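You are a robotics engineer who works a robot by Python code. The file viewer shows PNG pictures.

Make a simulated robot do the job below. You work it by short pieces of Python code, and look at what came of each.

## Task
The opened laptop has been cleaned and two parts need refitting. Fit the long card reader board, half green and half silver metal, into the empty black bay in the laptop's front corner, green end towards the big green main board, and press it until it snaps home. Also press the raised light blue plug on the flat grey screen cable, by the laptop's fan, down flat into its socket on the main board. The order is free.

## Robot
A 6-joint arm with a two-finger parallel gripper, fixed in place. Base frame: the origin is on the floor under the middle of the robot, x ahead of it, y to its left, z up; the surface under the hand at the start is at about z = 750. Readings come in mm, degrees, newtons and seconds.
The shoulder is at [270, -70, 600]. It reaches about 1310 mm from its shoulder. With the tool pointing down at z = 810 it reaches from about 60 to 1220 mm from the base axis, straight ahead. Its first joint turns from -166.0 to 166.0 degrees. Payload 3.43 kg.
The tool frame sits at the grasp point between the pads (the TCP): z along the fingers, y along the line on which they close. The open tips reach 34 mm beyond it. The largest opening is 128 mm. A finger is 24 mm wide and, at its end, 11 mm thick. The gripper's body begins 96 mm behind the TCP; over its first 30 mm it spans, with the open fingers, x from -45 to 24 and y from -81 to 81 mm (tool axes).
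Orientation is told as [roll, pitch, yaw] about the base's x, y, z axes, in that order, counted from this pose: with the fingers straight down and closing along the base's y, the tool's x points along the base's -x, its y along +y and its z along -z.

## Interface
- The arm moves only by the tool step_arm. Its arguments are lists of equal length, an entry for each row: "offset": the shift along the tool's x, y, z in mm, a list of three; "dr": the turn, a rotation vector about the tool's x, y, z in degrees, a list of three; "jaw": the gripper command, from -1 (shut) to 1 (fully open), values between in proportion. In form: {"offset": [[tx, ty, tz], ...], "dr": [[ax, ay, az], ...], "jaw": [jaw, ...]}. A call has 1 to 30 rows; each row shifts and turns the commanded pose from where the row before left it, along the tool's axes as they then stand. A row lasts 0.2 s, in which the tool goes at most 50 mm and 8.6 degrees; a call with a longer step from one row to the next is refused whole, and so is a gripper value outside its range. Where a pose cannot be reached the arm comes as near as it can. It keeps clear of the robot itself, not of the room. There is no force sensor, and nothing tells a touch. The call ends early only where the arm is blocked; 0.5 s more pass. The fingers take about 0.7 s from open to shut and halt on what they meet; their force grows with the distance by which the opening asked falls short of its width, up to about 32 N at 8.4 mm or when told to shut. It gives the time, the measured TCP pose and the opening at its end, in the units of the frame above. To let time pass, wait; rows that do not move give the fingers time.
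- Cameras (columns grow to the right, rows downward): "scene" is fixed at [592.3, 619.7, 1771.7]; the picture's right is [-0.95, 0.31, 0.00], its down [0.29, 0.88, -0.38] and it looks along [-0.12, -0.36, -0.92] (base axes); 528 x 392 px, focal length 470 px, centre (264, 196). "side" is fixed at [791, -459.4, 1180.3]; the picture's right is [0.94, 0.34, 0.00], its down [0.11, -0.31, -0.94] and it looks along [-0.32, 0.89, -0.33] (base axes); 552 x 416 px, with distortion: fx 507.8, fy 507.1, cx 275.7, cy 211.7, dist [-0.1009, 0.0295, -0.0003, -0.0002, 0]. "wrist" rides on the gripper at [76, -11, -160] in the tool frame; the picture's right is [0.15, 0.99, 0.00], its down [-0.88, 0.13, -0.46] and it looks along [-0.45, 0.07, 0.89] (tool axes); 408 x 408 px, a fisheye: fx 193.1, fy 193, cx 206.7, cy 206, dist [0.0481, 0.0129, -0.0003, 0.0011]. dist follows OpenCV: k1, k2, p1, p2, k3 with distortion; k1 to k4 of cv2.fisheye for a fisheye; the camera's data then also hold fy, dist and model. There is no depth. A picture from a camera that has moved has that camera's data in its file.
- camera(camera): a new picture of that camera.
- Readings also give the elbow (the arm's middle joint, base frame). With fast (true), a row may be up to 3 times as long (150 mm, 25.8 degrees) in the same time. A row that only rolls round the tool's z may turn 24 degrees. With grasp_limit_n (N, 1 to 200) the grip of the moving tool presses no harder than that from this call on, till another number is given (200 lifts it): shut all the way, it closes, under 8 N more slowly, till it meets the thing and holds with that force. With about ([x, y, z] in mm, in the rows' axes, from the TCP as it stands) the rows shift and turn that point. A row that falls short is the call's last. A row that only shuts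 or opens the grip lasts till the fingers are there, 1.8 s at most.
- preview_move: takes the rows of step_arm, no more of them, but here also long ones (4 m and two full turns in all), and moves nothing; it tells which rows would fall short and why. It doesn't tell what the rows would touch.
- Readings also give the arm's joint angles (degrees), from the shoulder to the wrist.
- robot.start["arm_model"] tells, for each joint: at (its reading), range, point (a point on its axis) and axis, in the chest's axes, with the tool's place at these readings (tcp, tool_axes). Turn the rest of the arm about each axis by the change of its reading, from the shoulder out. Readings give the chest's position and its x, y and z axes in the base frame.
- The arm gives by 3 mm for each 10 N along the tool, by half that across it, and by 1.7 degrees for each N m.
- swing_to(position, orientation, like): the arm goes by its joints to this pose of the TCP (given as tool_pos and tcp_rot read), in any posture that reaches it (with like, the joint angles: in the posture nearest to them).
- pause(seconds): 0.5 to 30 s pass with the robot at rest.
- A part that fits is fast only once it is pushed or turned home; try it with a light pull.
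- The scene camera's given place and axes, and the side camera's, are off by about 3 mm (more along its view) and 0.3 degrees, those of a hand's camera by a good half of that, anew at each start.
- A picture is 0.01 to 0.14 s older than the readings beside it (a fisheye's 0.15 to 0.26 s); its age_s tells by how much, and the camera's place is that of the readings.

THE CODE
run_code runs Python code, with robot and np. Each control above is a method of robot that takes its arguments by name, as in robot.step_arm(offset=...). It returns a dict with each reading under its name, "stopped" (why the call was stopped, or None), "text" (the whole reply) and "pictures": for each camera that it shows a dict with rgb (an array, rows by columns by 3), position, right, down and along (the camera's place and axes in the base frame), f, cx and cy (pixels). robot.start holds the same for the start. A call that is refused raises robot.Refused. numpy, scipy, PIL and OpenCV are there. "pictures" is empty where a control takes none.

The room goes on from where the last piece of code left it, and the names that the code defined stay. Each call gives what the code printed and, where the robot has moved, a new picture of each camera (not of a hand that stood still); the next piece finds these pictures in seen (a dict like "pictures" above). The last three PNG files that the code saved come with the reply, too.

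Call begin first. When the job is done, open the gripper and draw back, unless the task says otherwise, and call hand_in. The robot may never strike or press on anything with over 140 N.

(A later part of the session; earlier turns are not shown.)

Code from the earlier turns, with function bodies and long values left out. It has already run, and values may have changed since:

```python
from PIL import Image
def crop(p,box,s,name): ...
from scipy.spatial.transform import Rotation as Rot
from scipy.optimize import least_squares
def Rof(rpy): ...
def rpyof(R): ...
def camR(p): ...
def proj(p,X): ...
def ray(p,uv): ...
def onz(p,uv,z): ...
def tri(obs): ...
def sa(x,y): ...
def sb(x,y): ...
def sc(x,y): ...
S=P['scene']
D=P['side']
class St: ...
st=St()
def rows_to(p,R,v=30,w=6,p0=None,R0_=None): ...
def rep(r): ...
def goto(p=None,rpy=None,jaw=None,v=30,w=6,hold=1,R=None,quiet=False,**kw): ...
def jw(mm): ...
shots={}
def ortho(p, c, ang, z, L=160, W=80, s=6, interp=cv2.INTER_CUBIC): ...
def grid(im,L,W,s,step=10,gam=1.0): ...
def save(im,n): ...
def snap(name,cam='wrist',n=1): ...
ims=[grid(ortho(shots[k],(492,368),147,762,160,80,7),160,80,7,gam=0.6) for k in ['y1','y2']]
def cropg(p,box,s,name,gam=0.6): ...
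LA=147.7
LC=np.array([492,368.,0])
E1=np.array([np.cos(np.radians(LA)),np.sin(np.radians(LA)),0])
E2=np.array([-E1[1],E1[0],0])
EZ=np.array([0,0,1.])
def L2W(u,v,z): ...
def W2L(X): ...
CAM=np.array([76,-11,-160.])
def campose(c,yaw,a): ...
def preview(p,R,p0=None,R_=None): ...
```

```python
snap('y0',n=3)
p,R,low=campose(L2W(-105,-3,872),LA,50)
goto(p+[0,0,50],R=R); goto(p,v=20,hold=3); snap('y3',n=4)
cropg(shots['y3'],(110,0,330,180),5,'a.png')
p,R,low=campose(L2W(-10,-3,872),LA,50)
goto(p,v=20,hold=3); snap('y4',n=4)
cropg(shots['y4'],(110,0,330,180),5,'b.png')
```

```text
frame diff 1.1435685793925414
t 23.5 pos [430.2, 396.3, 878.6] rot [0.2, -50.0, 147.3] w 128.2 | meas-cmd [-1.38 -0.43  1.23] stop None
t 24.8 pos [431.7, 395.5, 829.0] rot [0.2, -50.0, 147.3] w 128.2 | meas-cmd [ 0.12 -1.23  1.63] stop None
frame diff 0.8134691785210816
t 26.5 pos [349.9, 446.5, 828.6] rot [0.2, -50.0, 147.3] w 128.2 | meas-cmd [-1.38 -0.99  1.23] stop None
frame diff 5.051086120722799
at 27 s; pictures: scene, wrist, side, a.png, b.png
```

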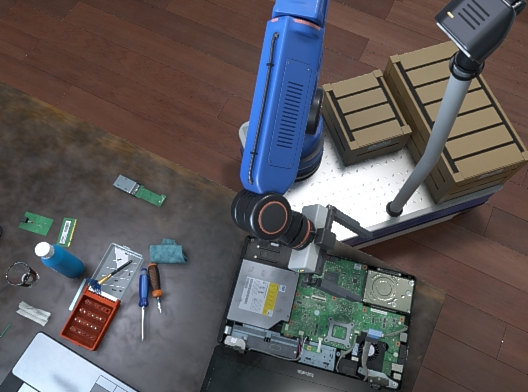

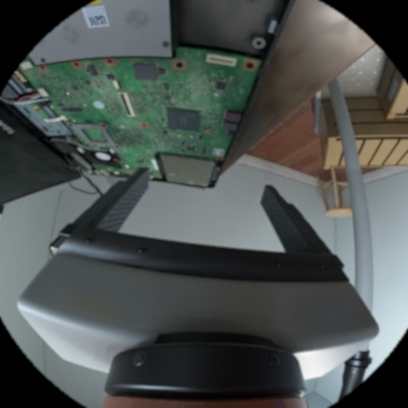

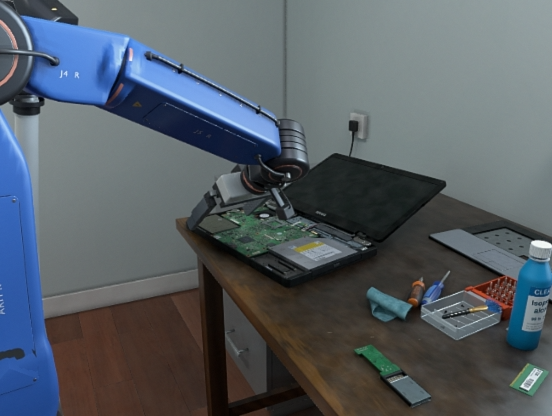

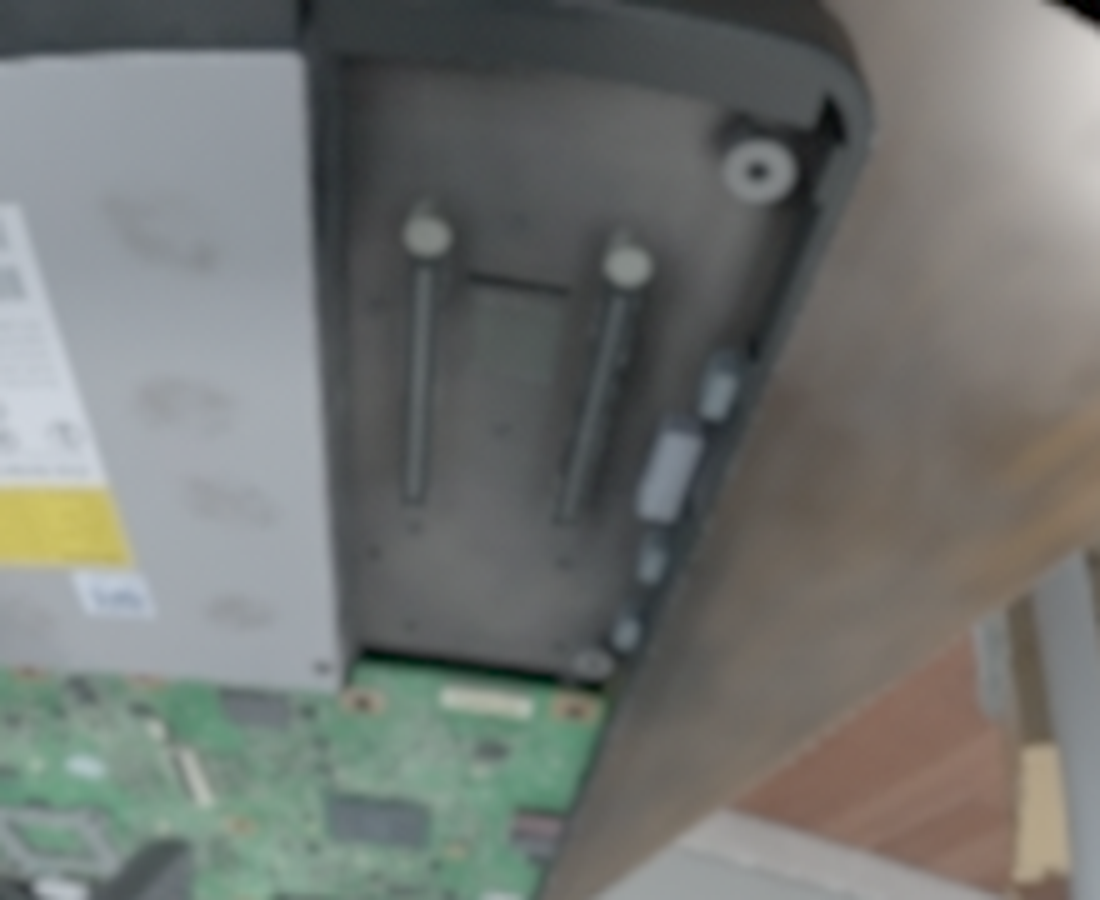

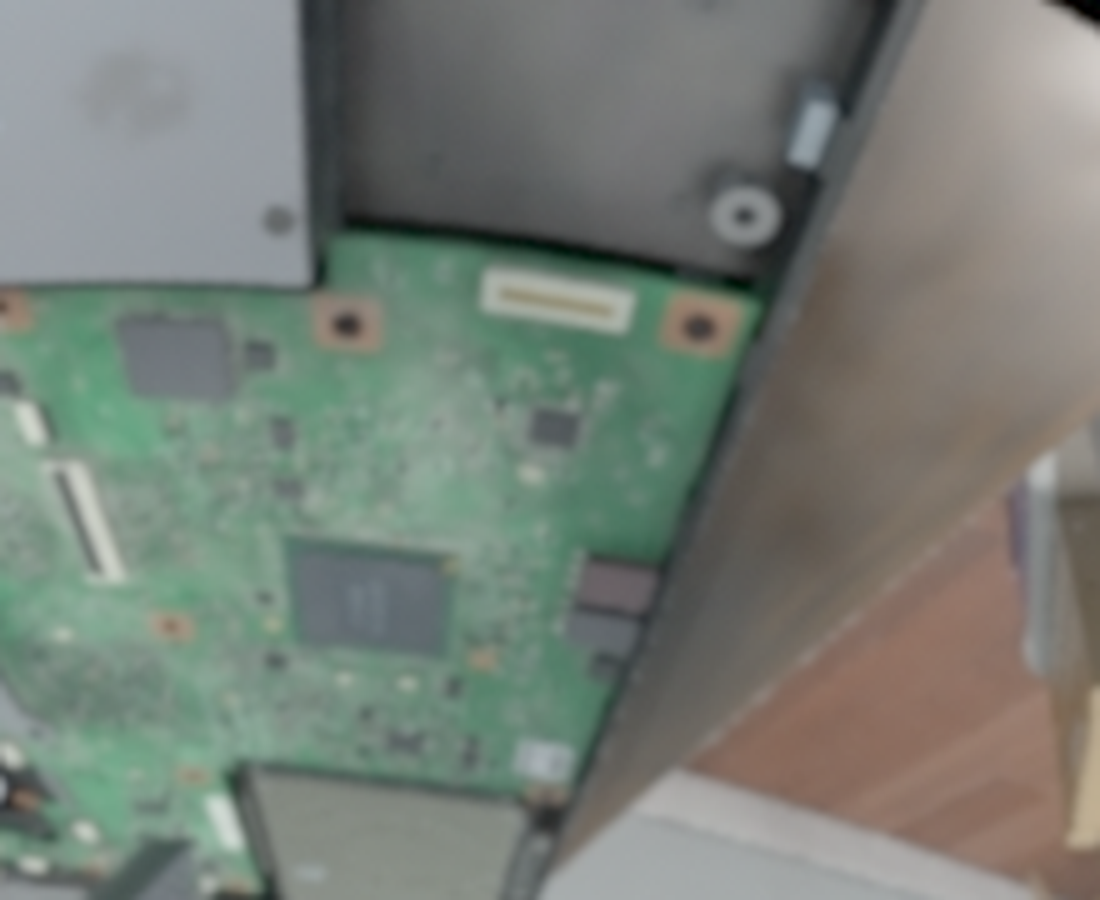

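```python
goto(st.p+[0,0,60])
goto(L2W(20,-20,890),[0,0,LA],w=8)
goto(L2W(0,-40,890),[0,0,LA-90],w=8)
print(st.last['joint angles'])
p,R,low=campose(L2W(-30,75,872),LA-90,50)
preview(p+[0,0,50],R)
goto(p+[0,0,50],R=R); print(st.last['joint angles'])
```

```text
t 27.3 pos [349.3, 446.3, 889.1] rot [0.1, -49.7, 147.3] w 128.2 | meas-cmd [-1.98 -1.19  1.73] stop None
t 29.2 pos [486.1, 396.4, 889.8] rot [-0.1, -0.3, 147.7] w 128.2 | meas-cmd [ 0.32  0.81 -0.2 ] stop None
t 32.1 pos [512.8, 402.2, 890.1] rot [0.0, 0.2, 57.5] w 128.2 | meas-cmd [-0.57  0.39  0.1 ] stop None
[-63.0, -0.3, 0.0, 99.0, -0.1, 81.5, 5.3]
every row is in reach
t 34.3 pos [558.6, 439.5, 878.3] rot [0.2, -49.9, 57.5] w 128.2 | meas-cmd [-0.98  0.15  0.93] stop None
[-61.9, -12.5, 0.0, 122.8, -9.3, 20.1, 11.6]
at 34 s; pictures: scene, wrist, side
```

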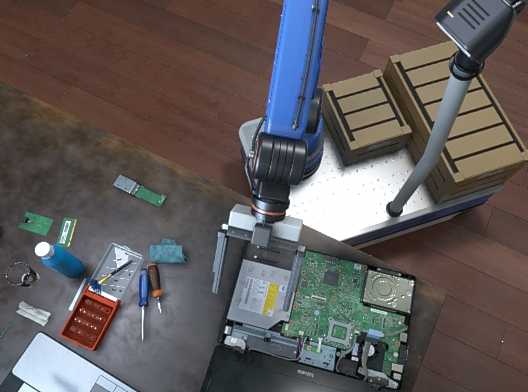

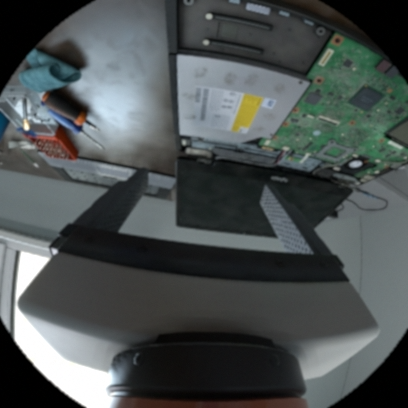

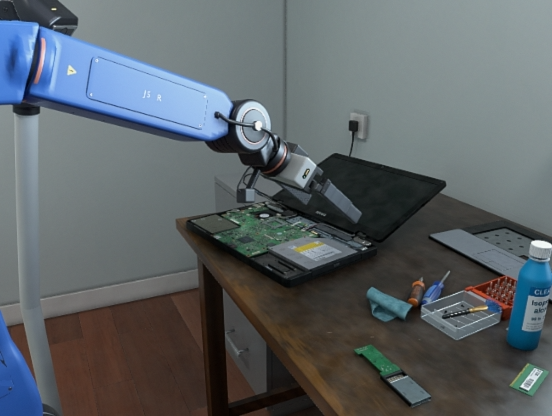

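```python
goto(p,v=20,hold=3); snap('y5',n=4)
cropg(shots['y5'],(130,0,380,170),5,'a.png')
p,R,low=campose(L2W(40,85,872),LA-90,50)
goto(p,v=20,hold=3); snap('y6',n=4)
cropg(shots['y6'],(70,0,320,170),5,'b.png')
goto(st.p+[0,0,60])
goto(L2W(0,-60,890),[0,0,LA-90],w=8)
goto(L2W(0,-60,825),hold=3); snap('y7',n=4)
goto(L2W(0,-60,870))
goto(L2W(-30,0,870),[0,0,LA-180],w=8)
goto(L2W(-30,0,825),hold=3); snap('y8',n=4)
ims=[grid(ortho(shots[k],LC,LA,764,160,80,7),160,80,7,gam=0.6) for k in ['y7','y8']]
save(np.vstack(ims),'c.png')
```

```text
t 35.6 pos [558.4, 439.5, 828.4] rot [0.2, -49.9, 57.5] w 128.2 | meas-cmd [-1.18  0.15  1.03] stop None
frame diff 1.2594895392797643
t 37.1 pos [494.0, 468.1, 828.4] rot [0.1, -49.9, 57.3] w 128.2 | meas-cmd [-1.07 -0.2   1.03] stop None
frame diff 8.304678489042676
t 37.9 pos [493.7, 469.3, 889.4] rot [0.2, -49.8, 57.5] w 128.2 | meas-cmd [-1.37  1.    2.03] stop None
t 40.0 pos [522.6, 418.3, 890.2] rot [-0.1, -0.2, 57.8] w 128.2 | meas-cmd [-1.46 -0.42  0.2 ] stop None
t 41.8 pos [522.9, 420.1, 825.8] rot [-0.1, -0.3, 57.8] w 128.2 | meas-cmd [-1.16  1.38  0.8 ] stop None
frame diff 8.635955321671153
t 42.7 pos [524.8, 420.5, 871.3] rot [-0.1, -0.3, 57.8] w 128.2 | meas-cmd [0.74 1.78 1.3 ] stop None
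t 45.5 pos [516.0, 351.1, 872.0] rot [0.2, -0.1, -32.6] w 128.2 | meas-cmd [-1.36 -0.87  2.  ] stop None
t 46.6 pos [516.0, 351.5, 828.0] rot [0.2, -0.2, -32.4] w 128.2 | meas-cmd [-1.36 -0.47  3.  ] stop None
frame diff 2.690121187363834
at 47 s; pictures: scene, wrist, side, a.png, b.png, c.png
```

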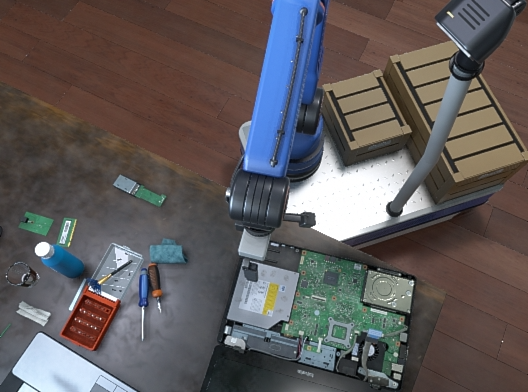

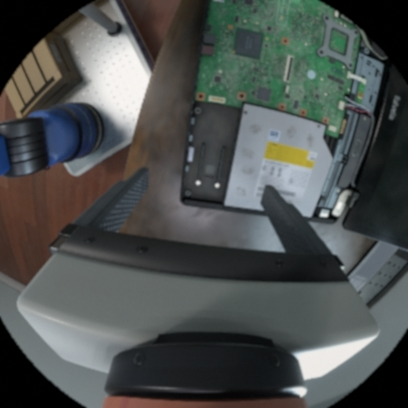

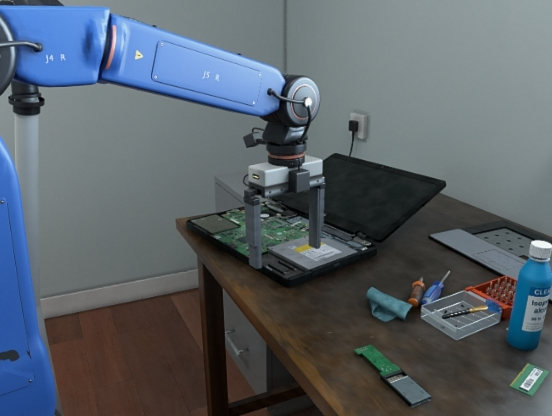

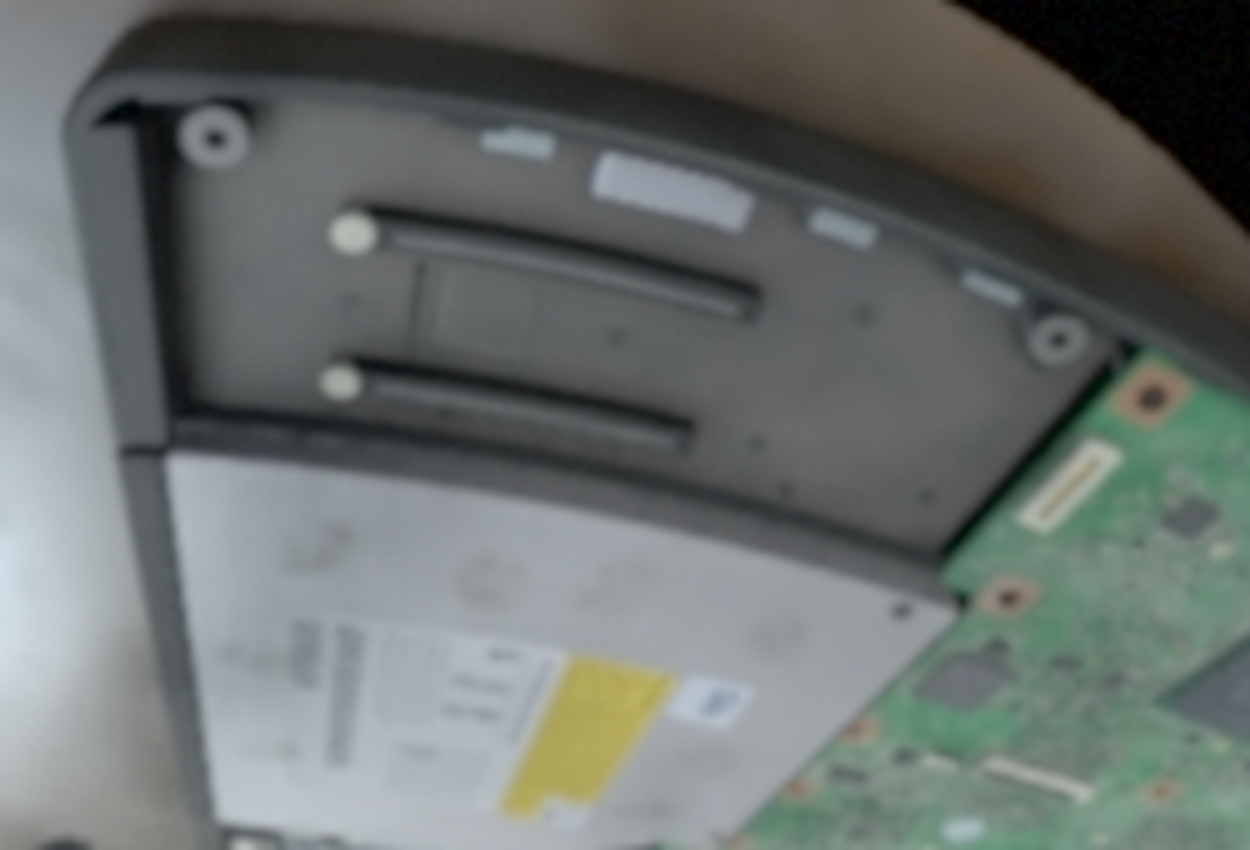

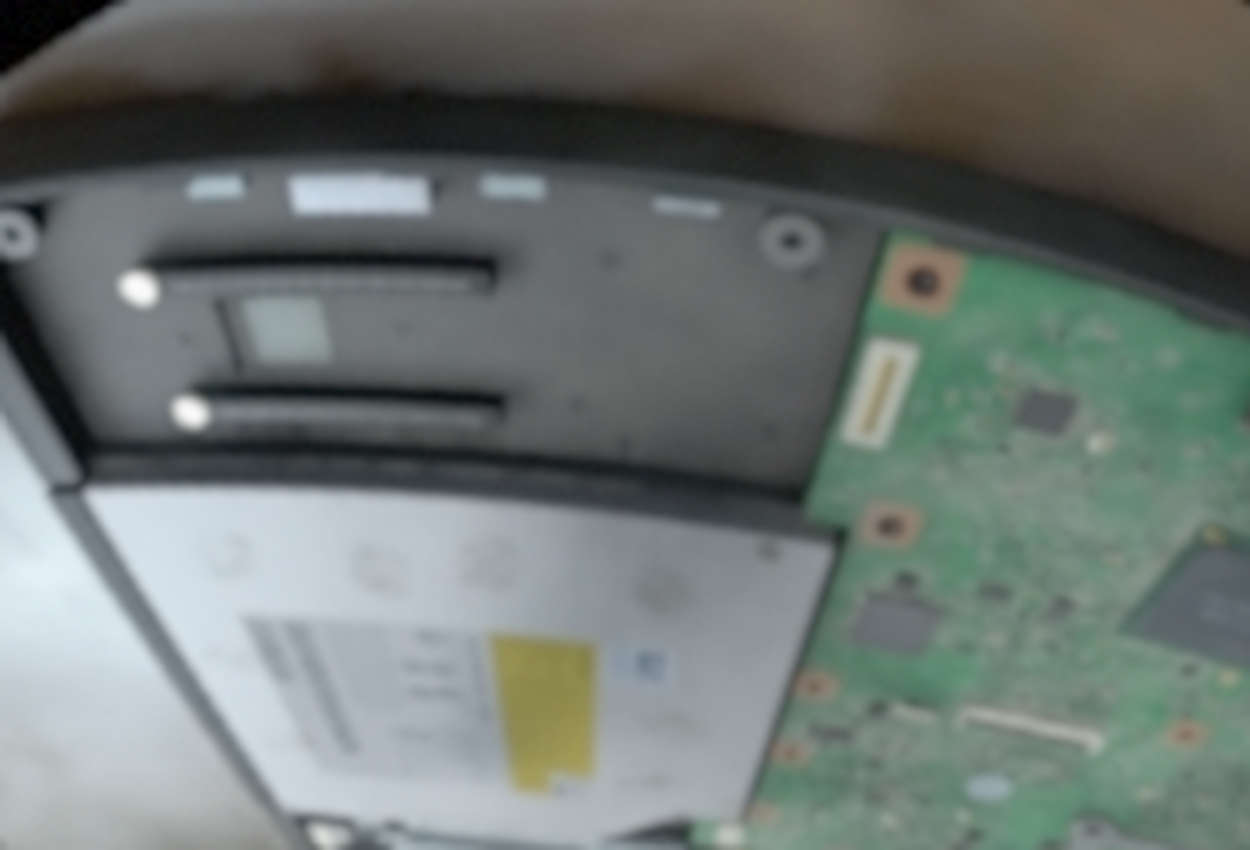

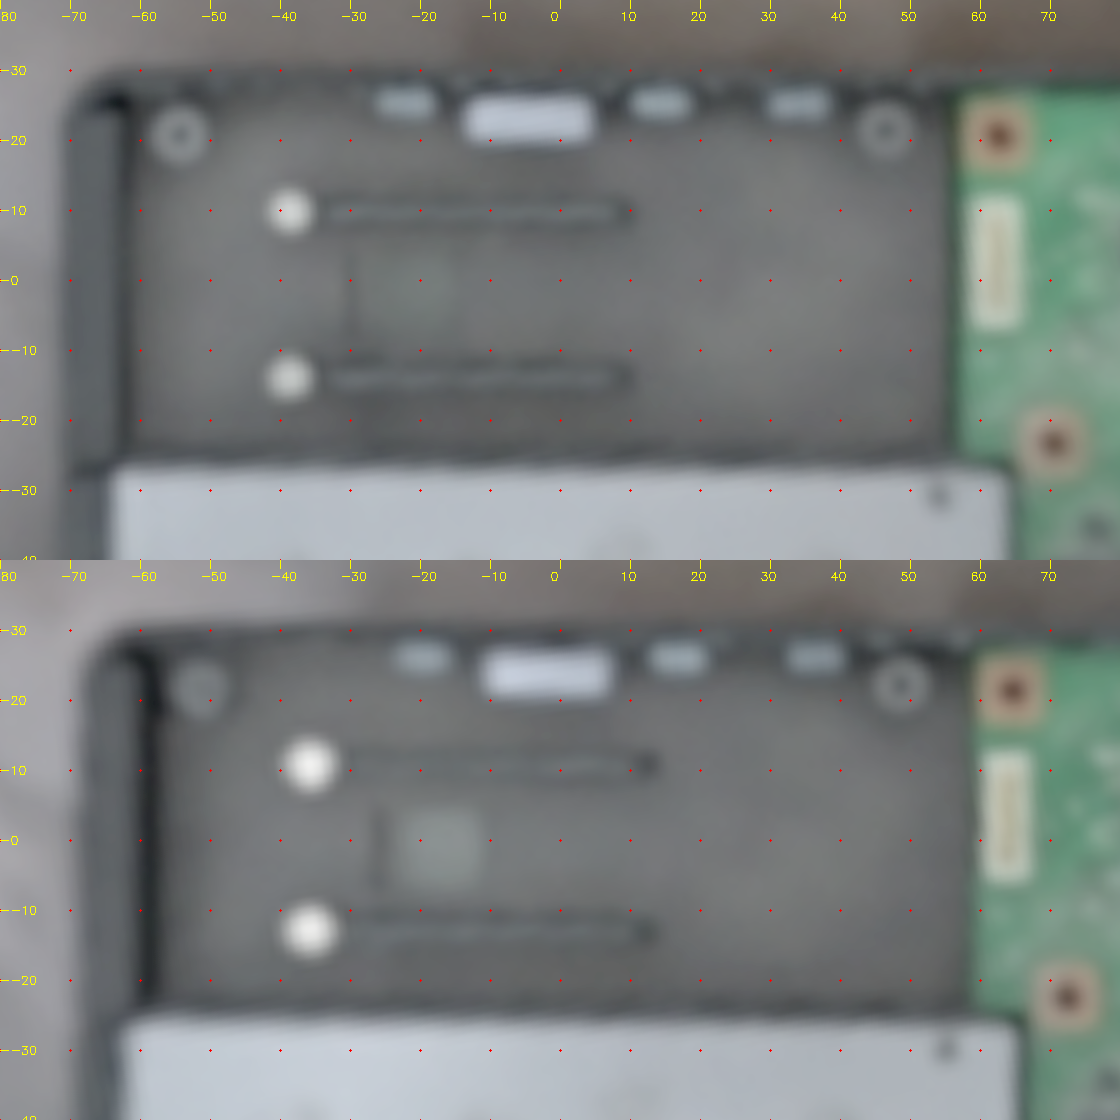

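```python
from scipy import ndimage as ndi
def orthof(p,c,ang,z,L,W,s):
    q=dict(p); q['rgb']=p['fl'] if 'fl' in p else p['rgb'].astype(np.float32); return ortho(q,c,ang,z,L,W,s)
def blob(p,X,ang,sign,sig,search=4,ch=None):
    s=8; L=W=36
    uv=proj(p,X)[0]
    if np.hypot(uv[0]-204,uv[1]-204)>212 or uv.min()<6 : return None
    im=orthof(p,X,ang,X[2],L,W,s); g=im.mean(2) if ch is None else im@np.array(ch,np.float32)
    sig=np.array(sig,float)*np.ones(2)
    resp=sign*(ndi.gaussian_filter(g,sig[::-1]*s)-ndi.gaussian_filter(g,sig[::-1]*s*1.5))
    n=resp.shape[0]; m=int(search*s); c=n//2
    sub=resp[c-m:c+m,c-m:c+m]; iy,ix=np.unravel_index(np.argmax(sub),sub.shape)
    if min(iy,ix)==0 or max(iy,ix)==2*m-1: return None
    iy+=c-m; ix+=c-m
    f=lambda a,b,c_:0.5*(a-c_)/(a-2*b+c_)
    x=ix+f(*resp[iy,ix-1:ix+2]); y=iy+f(*resp[iy-1:iy+2,ix])
    u=(x+.5)/s-L/2; v=W/2-(y+.5)/s
    e1=np.array([np.cos(np.radians(ang)),np.sin(np.radians(ang)),0]); e2=np.array([-e1[1],e1[0],0])
    return proj(p,X+u*e1+v*e2)[0]
feat={'post1':(L2W(-38,10,764),1,2,None),'post2':(L2W(-38,-14,764),1,2,None),'holeA':(L2W(63,21,764),-1,1.0,None),'holeB':(L2W(71,-23,764),-1,1.0,None),
 'boss1':(L2W(-54,21,766),-1,0.8,None),'boss2':(L2W(46.5,21.5,766),-1,.8,None),'sock':(L2W(62.5,2.6,766),1,(2.5,5),[1,0,0]),'dscrew':(L2W(54,-31,769),-1,1,None),'blk':(L2W(-4,23,764),1,(5,2.2),None)}
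obs=[]
for k in ['y0','y1','y2','y3','y4','y5','y6','y7','y8']:
    for n,(X,sg,sig,ch) in feat.items():
        uv=blob(shots[k],X,LA,sg,sig,3.5,ch)
        if uv is not None: obs.append((k,n,uv))
BC=np.array([740,115,0.]); B1=np.array([-1,1,0])/2**.5; B2=np.array([-1,-1,0])/2**.5
def B2W(u,v,z): return BC+u*B1+v*B2+z*EZ
bfeat={'s1':(B2W(-42,7.5,755),-1,(2,1),None),'s2':(B2W(-50,-14.5,755),-1,(2,1),None),'s3':(B2W(-28,-14.5,755),-1,(2,1),None)}
for k in ['b1','b2','b3','b4','b5']:
    for n,(X,sg,sig,ch) in bfeat.items():
        uv=blob(shots[k],X,135,sg,sig,4,ch)
        if uv is not None: obs.append((k,n,uv))
print(len(obs))
def corr(p,he,d=np.zeros(6)):
    q=dict(p); Rt=Rof(p['tcp_rot']); Rc=camR(p).T; U,_,Vt=np.linalg.svd(Rc); Rc=U@Vt
    dR=Rot.from_rotvec(np.radians(d[3:])).as_matrix()
    pos=p['position']+Rt@he[:3]; Rc=Rt@Rot.from_rotvec(np.radians(he[3:6])).as_matrix()@Rt.T@Rc
    pos=p['tool_pos']+d[:3]+dR@(pos-p['tool_pos']); Rc=dR@Rc
    q['position']=pos; q['right'],q['down'],q['along']=Rc.T; return q
def BA(obs,X0,sp=0.5,sr=0.1,spx=0.2):
    vs=sorted({o[0] for o in obs}); ns=sorted({o[1] for o in obs})
    def unpack(x): return x[:6],{v:x[6+6*i:12+6*i] for i,v in enumerate(vs)},{n:x[6+6*len(vs)+3*i:9+6*len(vs)+3*i] for i,n in enumerate(ns)}
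    def res(x):
        he,ds,Xs=unpack(x); cs={v:corr(shots[v],he,ds[v]) for v in vs}
        r=[(proj(cs[v],Xs[n])[0]-uv)/spx for v,n,uv in obs]
        r=np.concatenate(r); r=np.sign(r)*np.sqrt(2*4*(np.sqrt(1+r*r/4)-1))
        return np.concatenate([r,he[:3]/1.8,he[3:]/0.18]+[np.r_[d[:3]/sp,d[3:]/sr] for d in ds.values()])
    x0=np.concatenate([np.zeros(6+6*len(vs))]+[X0[n] for n in ns])
    s=least_squares(res,x0); he,ds,Xs=unpack(s.x)
    cov=np.linalg.inv(s.jac.T@s.jac); sd=unpack(np.sqrt(np.diag(cov)))
    cs={v:corr(shots[v],he,ds[v]) for v in vs}
    e=np.array([np.linalg.norm(proj(cs[v],Xs[n])[0]-uv) for v,n,uv in obs])
    print('he',he,'sd',sd[0],'rms',np.sqrt((e**2).mean()),[(o[0],o[1],round(x,1)) for o,x in zip(obs,e) if x>0.6])
    return he,ds,Xs,cs,sd
X0={n:f[0] for n,f in {**feat,**bfeat}.items()}
he,ds,Xs,cs,sd=BA(obs,X0)
for v in ds: print(v,ds[v])
for n in Xs: print(n,Xs[n],W2L(Xs[n]),sd[2][n])
```

```text
82
he [-0.06  0.64 -3.63 -0.   -0.07 -0.15] sd [0.53 0.37 0.53 0.09 0.11 0.11] rms 0.5327574122968662 [('y8', 'boss1', np.float64(4.6))]
b1 [-0.39  0.12 -0.17  0.01  0.03  0.  ]
b2 [ 0.37 -0.11  0.03 -0.   -0.01 -0.01]
b3 [ 0.13  0.09  0.05  0.   -0.01  0.01]
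b4 [-0.13  0.05  0.02  0.    0.    0.01]
b5 [ 0.01 -0.14  0.07 -0.01 -0.   -0.02]
y0 [ 0.1  -0.96 -0.12 -0.08 -0.01  0.01]
y1 [-0.25 -0.04 -0.07  0.01  0.02  0.06]
y2 [-0.41  1.18 -0.28  0.06  0.03  0.03]
y3 [0.2  0.17 0.19 0.   0.   0.03]
y4 [ 0.74 -0.04 -0.35 -0.01  0.01 -0.02]
y5 [ 0.75  0.21  0.52  0.   -0.   -0.1 ]
y6 [-0.7   0.06 -0.14  0.01 -0.    0.  ]
y7 [-0.48 -0.29 -0.14 -0.01  0.02  0.02]
y8 [ 0.06 -0.3   0.39 -0.   -0.   -0.  ]
blk [482.92 346.34 764.4 ] [ -3.9   23.16 764.4 ] [0.24 0.25 0.71]
boss1 [526.54 321.61 764.45] [-53.99  20.76 764.45] [0.31 0.32 0.74]
boss2 [439.42 375.45 763.9 ] [ 48.42  21.79 763.9 ] [0.29 0.26 0.7 ]
dscrew [461.97 423.11 769.13] [ 54.83 -30.53 769.13] [0.24 0.31 0.66]
holeA [426.43 384.69 765.54] [ 64.34  20.93 765.54] [0.32 0.26 0.69]
holeB [443.26 426.27 765.37] [ 72.33 -23.21 765.37] [0.28 0.32 0.67]
post1 [518.88 339.44 764.47] [-37.98   9.78 764.47] [0.27 0.27 0.72]
post2 [531.65 359.76 764.49] [-37.92 -14.22 764.49] [0.29 0.24 0.7 ]
s1 [766.28  80.11 752.7 ] [-385.67   96.78  752.7 ] [0.4  0.35 1.5 ]
s2 [787.22  89.84 752.93] [-398.18   77.36  752.93] [0.51 0.34 1.52]
s3 [771.69 105.42 752.28] [-376.72   72.5   752.28] [0.42 0.3  1.5 ]
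sock [436.86 399.64 766.31] [ 63.52   2.72 766.31] [0.29 0.26 0.67]
at 47 s; pictures: none, as the robot has not moved
```

```python
obs=[o for o in obs if not(o[0]=='y8' and o[1]=='boss1')]
goto(L2W(-30,0,880))
goto(L2W(100,-60,880),[0,0,LA-90],w=8)
goto(L2W(243,-130,880))
goto(L2W(243,-130,835),hold=3); snap('p1',n=4); print(st.last['joint angles'])
cropg(shots['p1'],(140,90,290,220),7,'a.png',gam=0.8)
save(grid(ortho(corr(shots['p1'],he),L2W(243,-110,0),LA,770,100,100,9),100,100,9,gam=0.8),'b.png')
```

```text
t 47.4 pos [515.6, 351.3, 882.9] rot [0.2, -0.2, -32.4] w 128.2 | meas-cmd [-1.76 -0.67  2.9 ] stop None
t 50.4 pos [437.5, 471.6, 881.7] rot [-0.1, 0.0, 57.8] w 128.2 | meas-cmd [-2.03 -0.55  1.7 ] stop None
t 52.1 pos [354.8, 608.0, 880.7] rot [-0.2, 0.1, 57.7] w 128.2 | meas-cmd [-1.27  0.27  0.7 ] stop None
t 53.2 pos [354.9, 608.8, 834.4] rot [-0.1, 0.0, 57.7] w 128.2 | meas-cmd [-1.17  1.07 -0.6 ] stop None
frame diff 4.225704456619249
[-83.0, 15.4, 0.0, 85.9, -0.2, 78.7, 25.3]
at 53 s; pictures: scene, wrist, side, a.png, b.png
```

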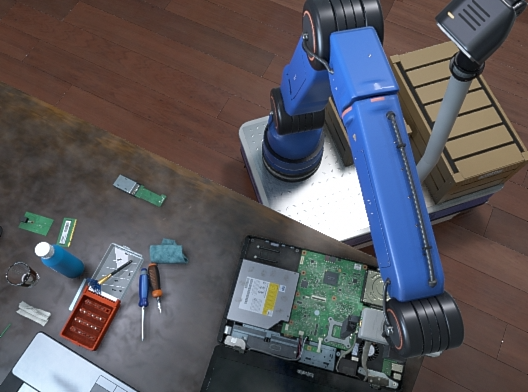

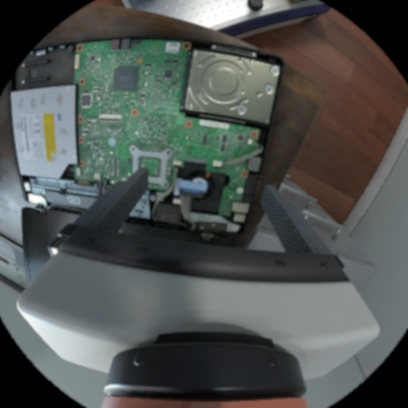

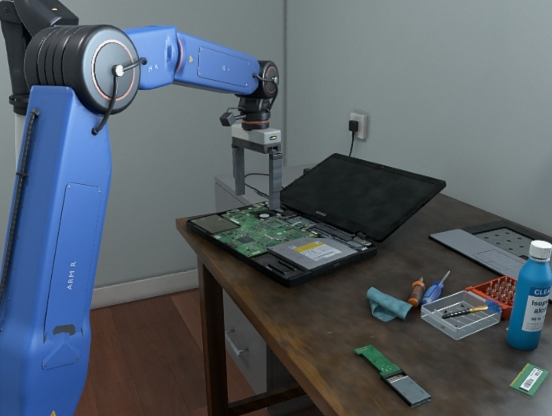

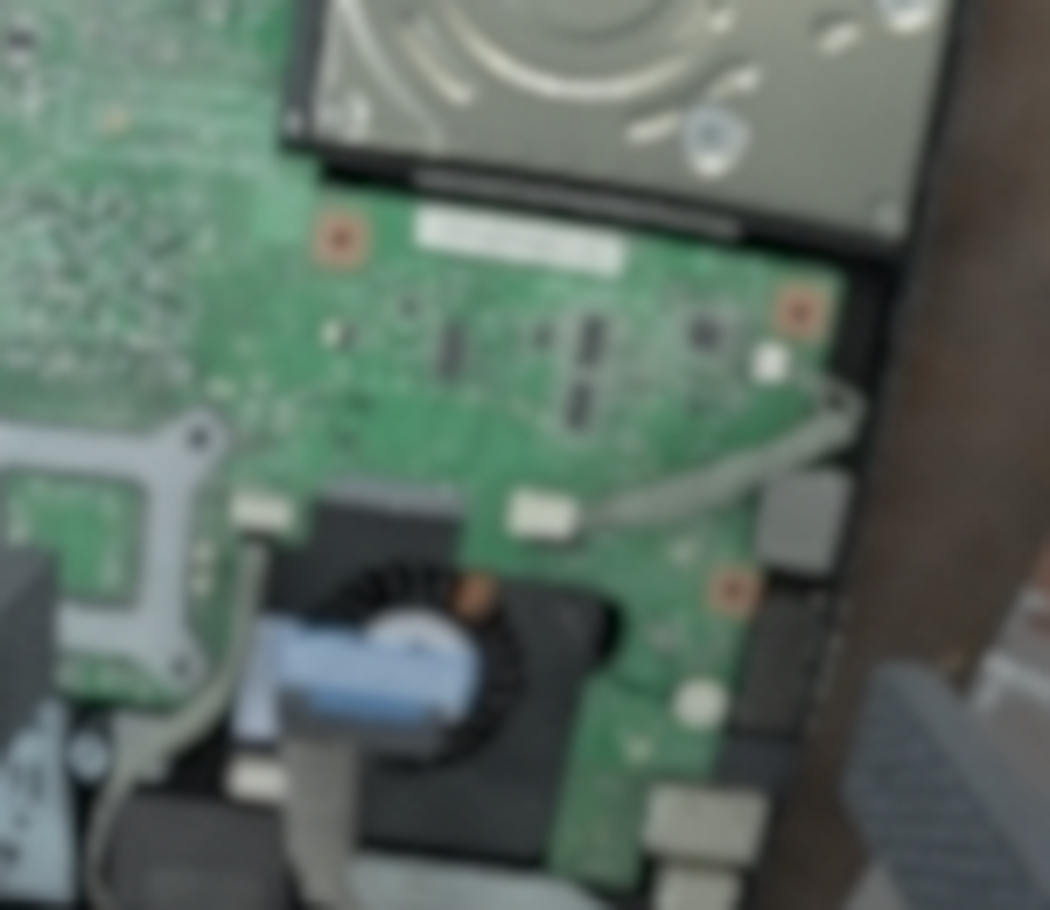

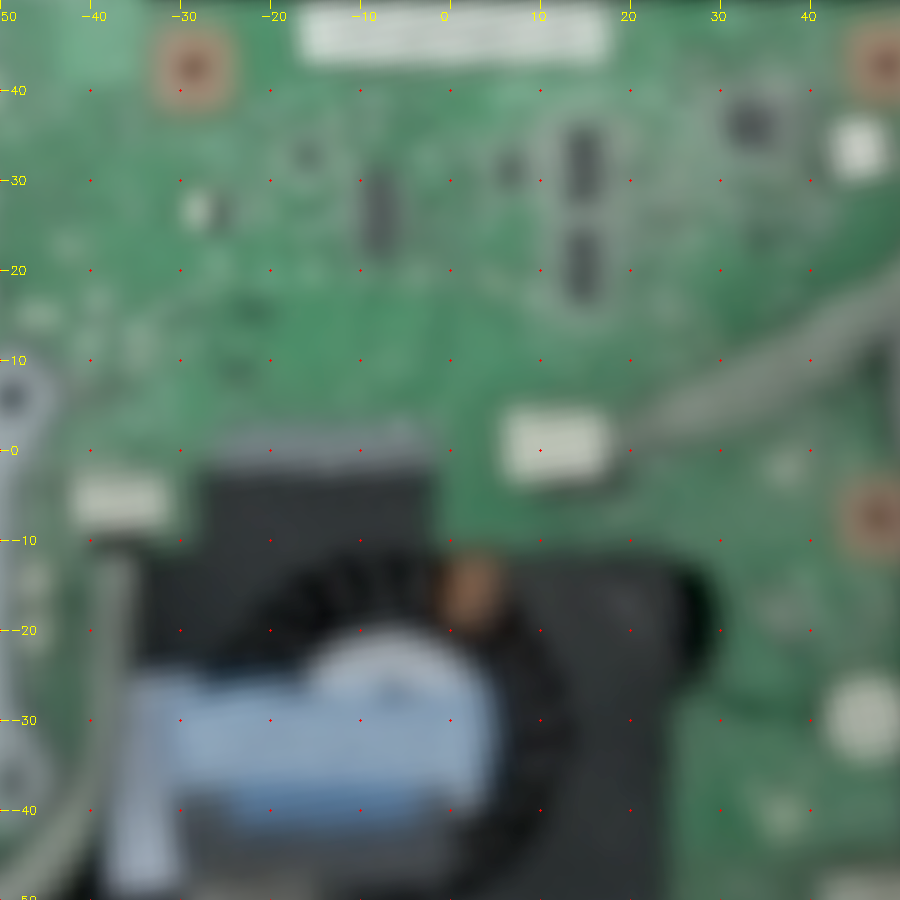

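```python
q=corr(shots['p1'],he)
X,e=tri([(S,sa(875,566)),(q,(140+378/7-.5,90+675/7-.5))]); print(X,W2L(X),e)
goto(L2W(243,-130,870))
goto(L2W(230,-175,870),hold=3); snap('p2',n=4)
cropg(shots['p2'],(150,90,270,210),8,'a.png',gam=0.8)
d=snap('sd',cam='side',n=4)
cropg(d,(230,180,310,240),12,'b.png',gam=0.7)
```

```text
[358.73 589.7  838.41] [ 231.11 -116.18  838.41] [array([0.2, 0.1]), array([-0.4, -0.2])]
t 54.2 pos [354.0, 607.7, 869.7] rot [-0.1, 0.0, 57.7] w 128.2 | meas-cmd [-2.07 -0.03 -0.3 ] stop None
t 55.3 pos [387.8, 640.8, 869.7] rot [0.0, 0.1, 57.7] w 128.2 | meas-cmd [-3.3   1.98 -0.3 ] stop None
frame diff 3.113900503011662
frame diff 0.7968590324228911
at 55 s; pictures: scene, wrist, side, a.png, b.png
```

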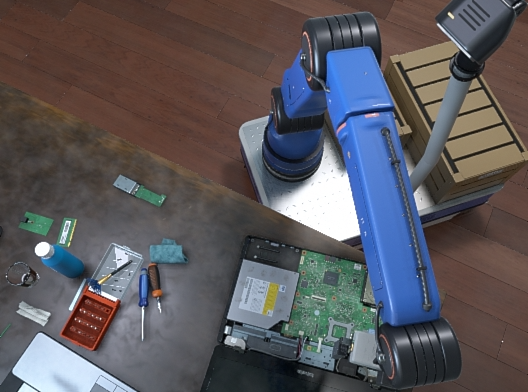

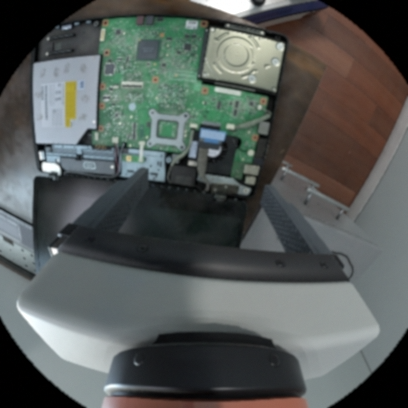

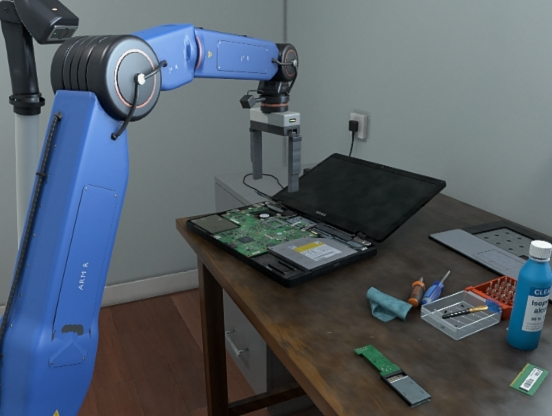

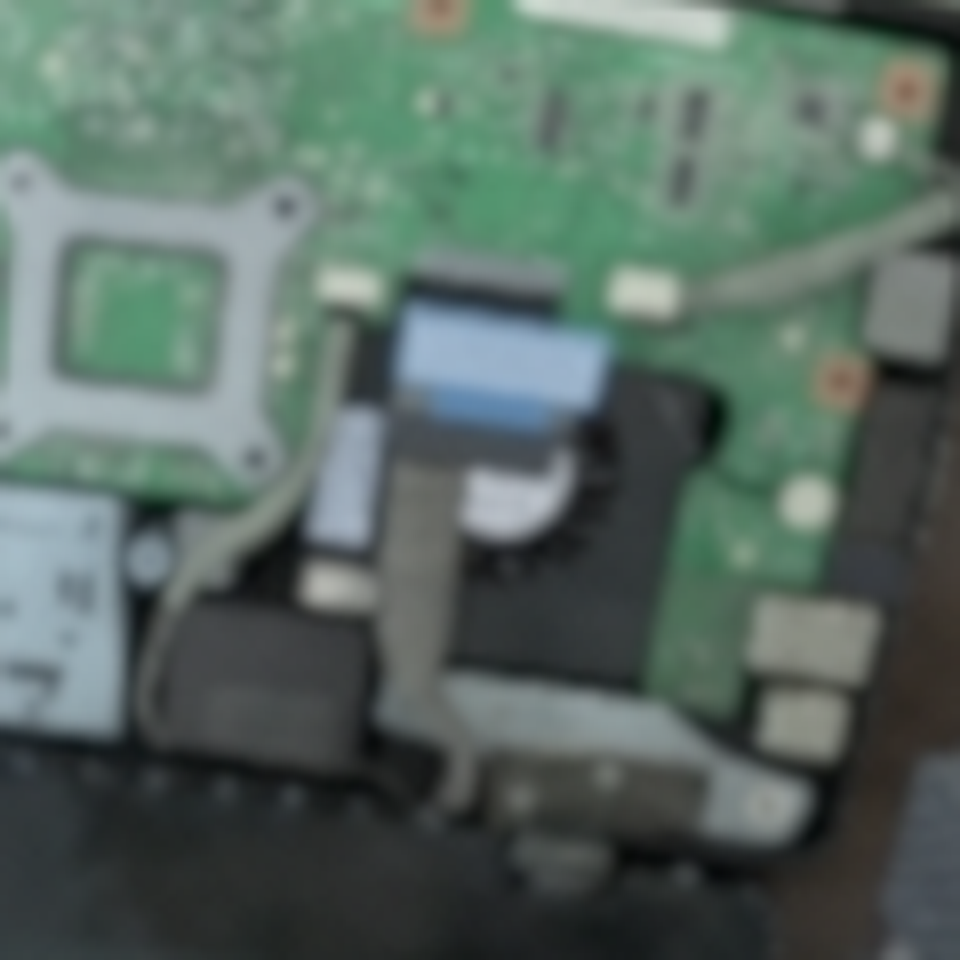

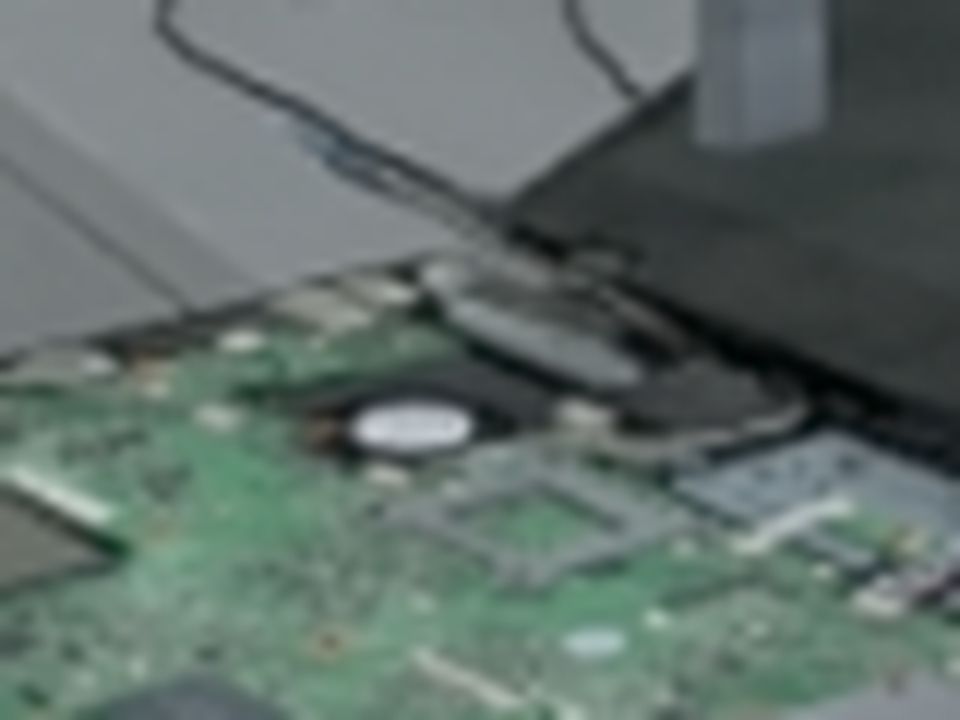

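```python
q1=corr(shots['p1'],he);q2=corr(shots['p2'],he)
a1=lambda x,y:(140+x/7-.5,90+y/7-.5); a2=lambda x,y:(150+x/8-.5,90+y/8-.5); ad=lambda x,y:(230+x/12-.5,180+y/12-.5)
for n,o in [('c',[(q1,a1(372,705)),(q2,a2(487,408))]),('c+S',[(q1,a1(372,705)),(q2,a2(487,408)),(S,sa(870,584))]),('c+D',[(q1,a1(372,705)),(q2,a2(487,408)),(D,ad(350,160))]),
  ('sock',[(q1,a1(392,495)),(q2,a2(492,268))]),('pad',[(q1,a1(341,237)),(q2,a2(438,6))]),('pad',[(q1,a1(733,591)),(q2,a2(840,381))])]:
    X,e=tri(o); print(n,W2L(X),e)
goto(L2W(230,-175,930))
goto(L2W(190,-140,930),[0,0,LA],w=8)
snap('p3',n=3); print(st.last['joint angles'])
cropg(shots['p3'],(130,130,290,260),7,'a.png',gam=0.8)
```

```text
c [ 230.46 -126.65  823.63] [array([-0.4, -0.2]), array([0.4, 0.1])]
c+S [ 230.48 -123.37  834.16] [array([-0.8,  0.9]), array([ 1.1, -1.6]), array([-0.2,  0.4])]
c+D [ 229.74 -127.9   823.58] [array([-1.3,  0.9]), array([-0.4,  1.2]), array([-1.2,  0.2])]
sock [ 228.82 -110.2   768.5 ] [array([0.3, 0.1]), array([-0.2, -0.1])]
pad [213.65 -67.79 760.57] [array([0., 0.]), array([-0., -0.])]
pad [ 291.75 -118.93  765.19] [array([-0.1, -0. ]), array([0.1, 0. ])]
t 56.7 pos [389.4, 639.5, 931.5] rot [-0.1, 0.0, 57.7] w 128.2 | meas-cmd [-1.7   0.68  1.5 ] stop None
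t 59.7 pos [405.4, 587.1, 931.3] rot [-0.1, 0.0, 147.8] w 128.2 | meas-cmd [-0.81 -0.76  1.3 ] stop None
frame diff 3.796252242727156
[-78.5, 13.9, 0.0, 76.7, -0.1, 89.3, -69.2]
at 60 s; pictures: scene, wrist, side, a.png
```

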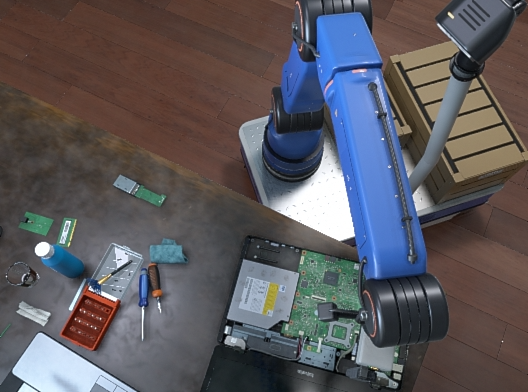

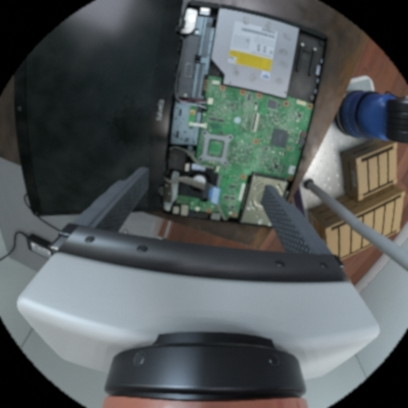

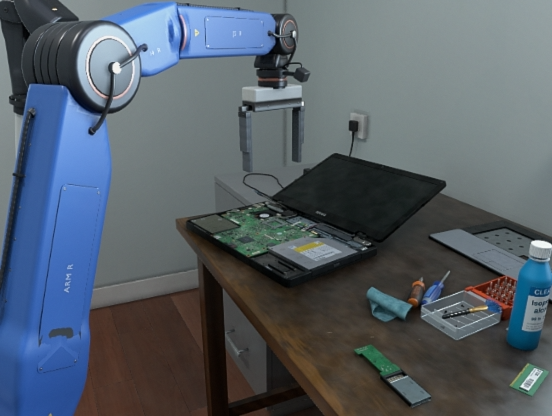

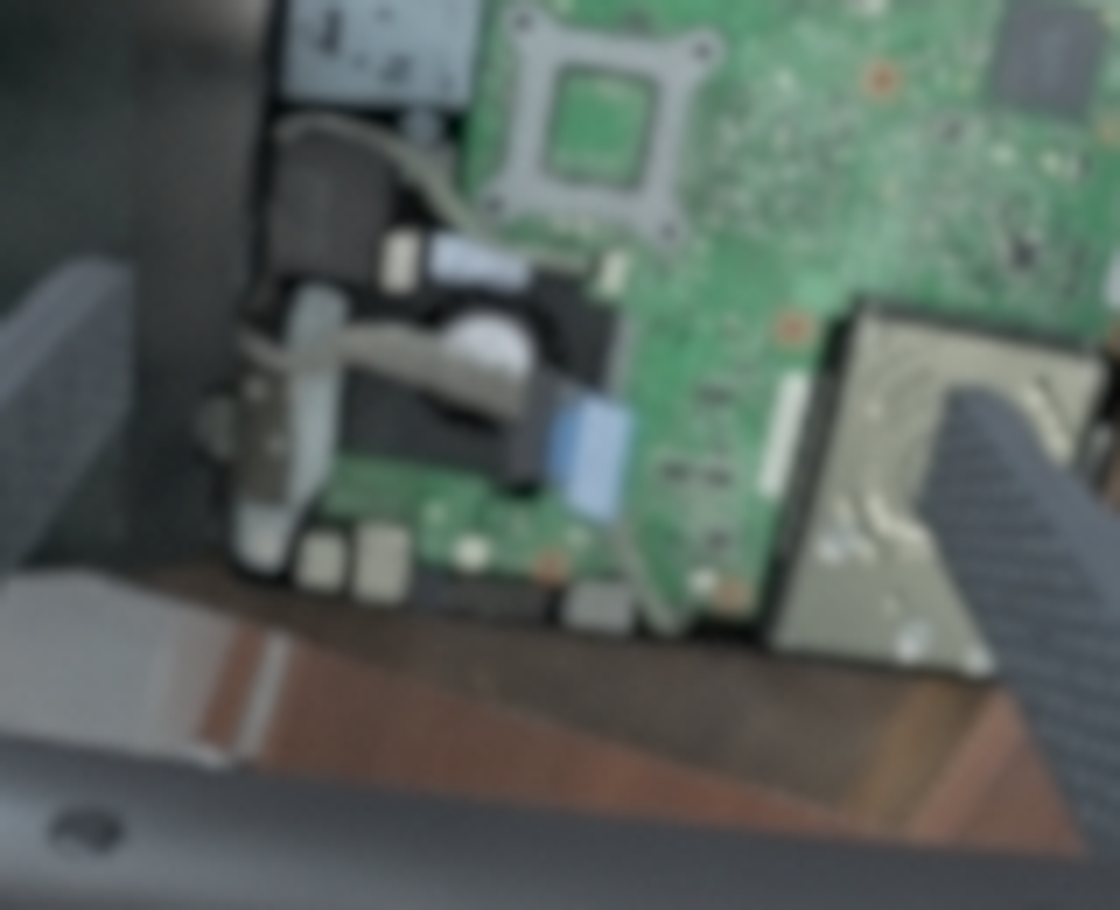

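```python
p,R,low=campose(L2W(100,-135,930),LA,45); print(W2L(p),low)
preview(p+[0,0,60],R)
goto(p+[0,0,60],R=R); goto(p,v=20,hold=3); snap('p4',n=4); print(st.last['joint angles'])
cropg(shots['p4'],(100,40,280,200),6,'a.png',gam=0.7)
```

```text
[ 266.88 -124.    870.6 ] 838.0761184457488
every row is in reach
t 62.0 pos [332.2, 614.6, 931.5] rot [-0.4, -45.2, 148.1] w 128.2 | meas-cmd [-0.48 -0.82  0.9 ] stop None
t 63.2 pos [332.1, 614.6, 872.3] rot [-0.4, -45.2, 148.2] w 128.2 | meas-cmd [-0.58 -0.82  1.7 ] stop None
frame diff 3.343083189158016
[-70.4, 10.3, 0.0, 97.3, 47.9, 68.6, -94.4]
at 63 s; pictures: scene, wrist, side, a.png
```

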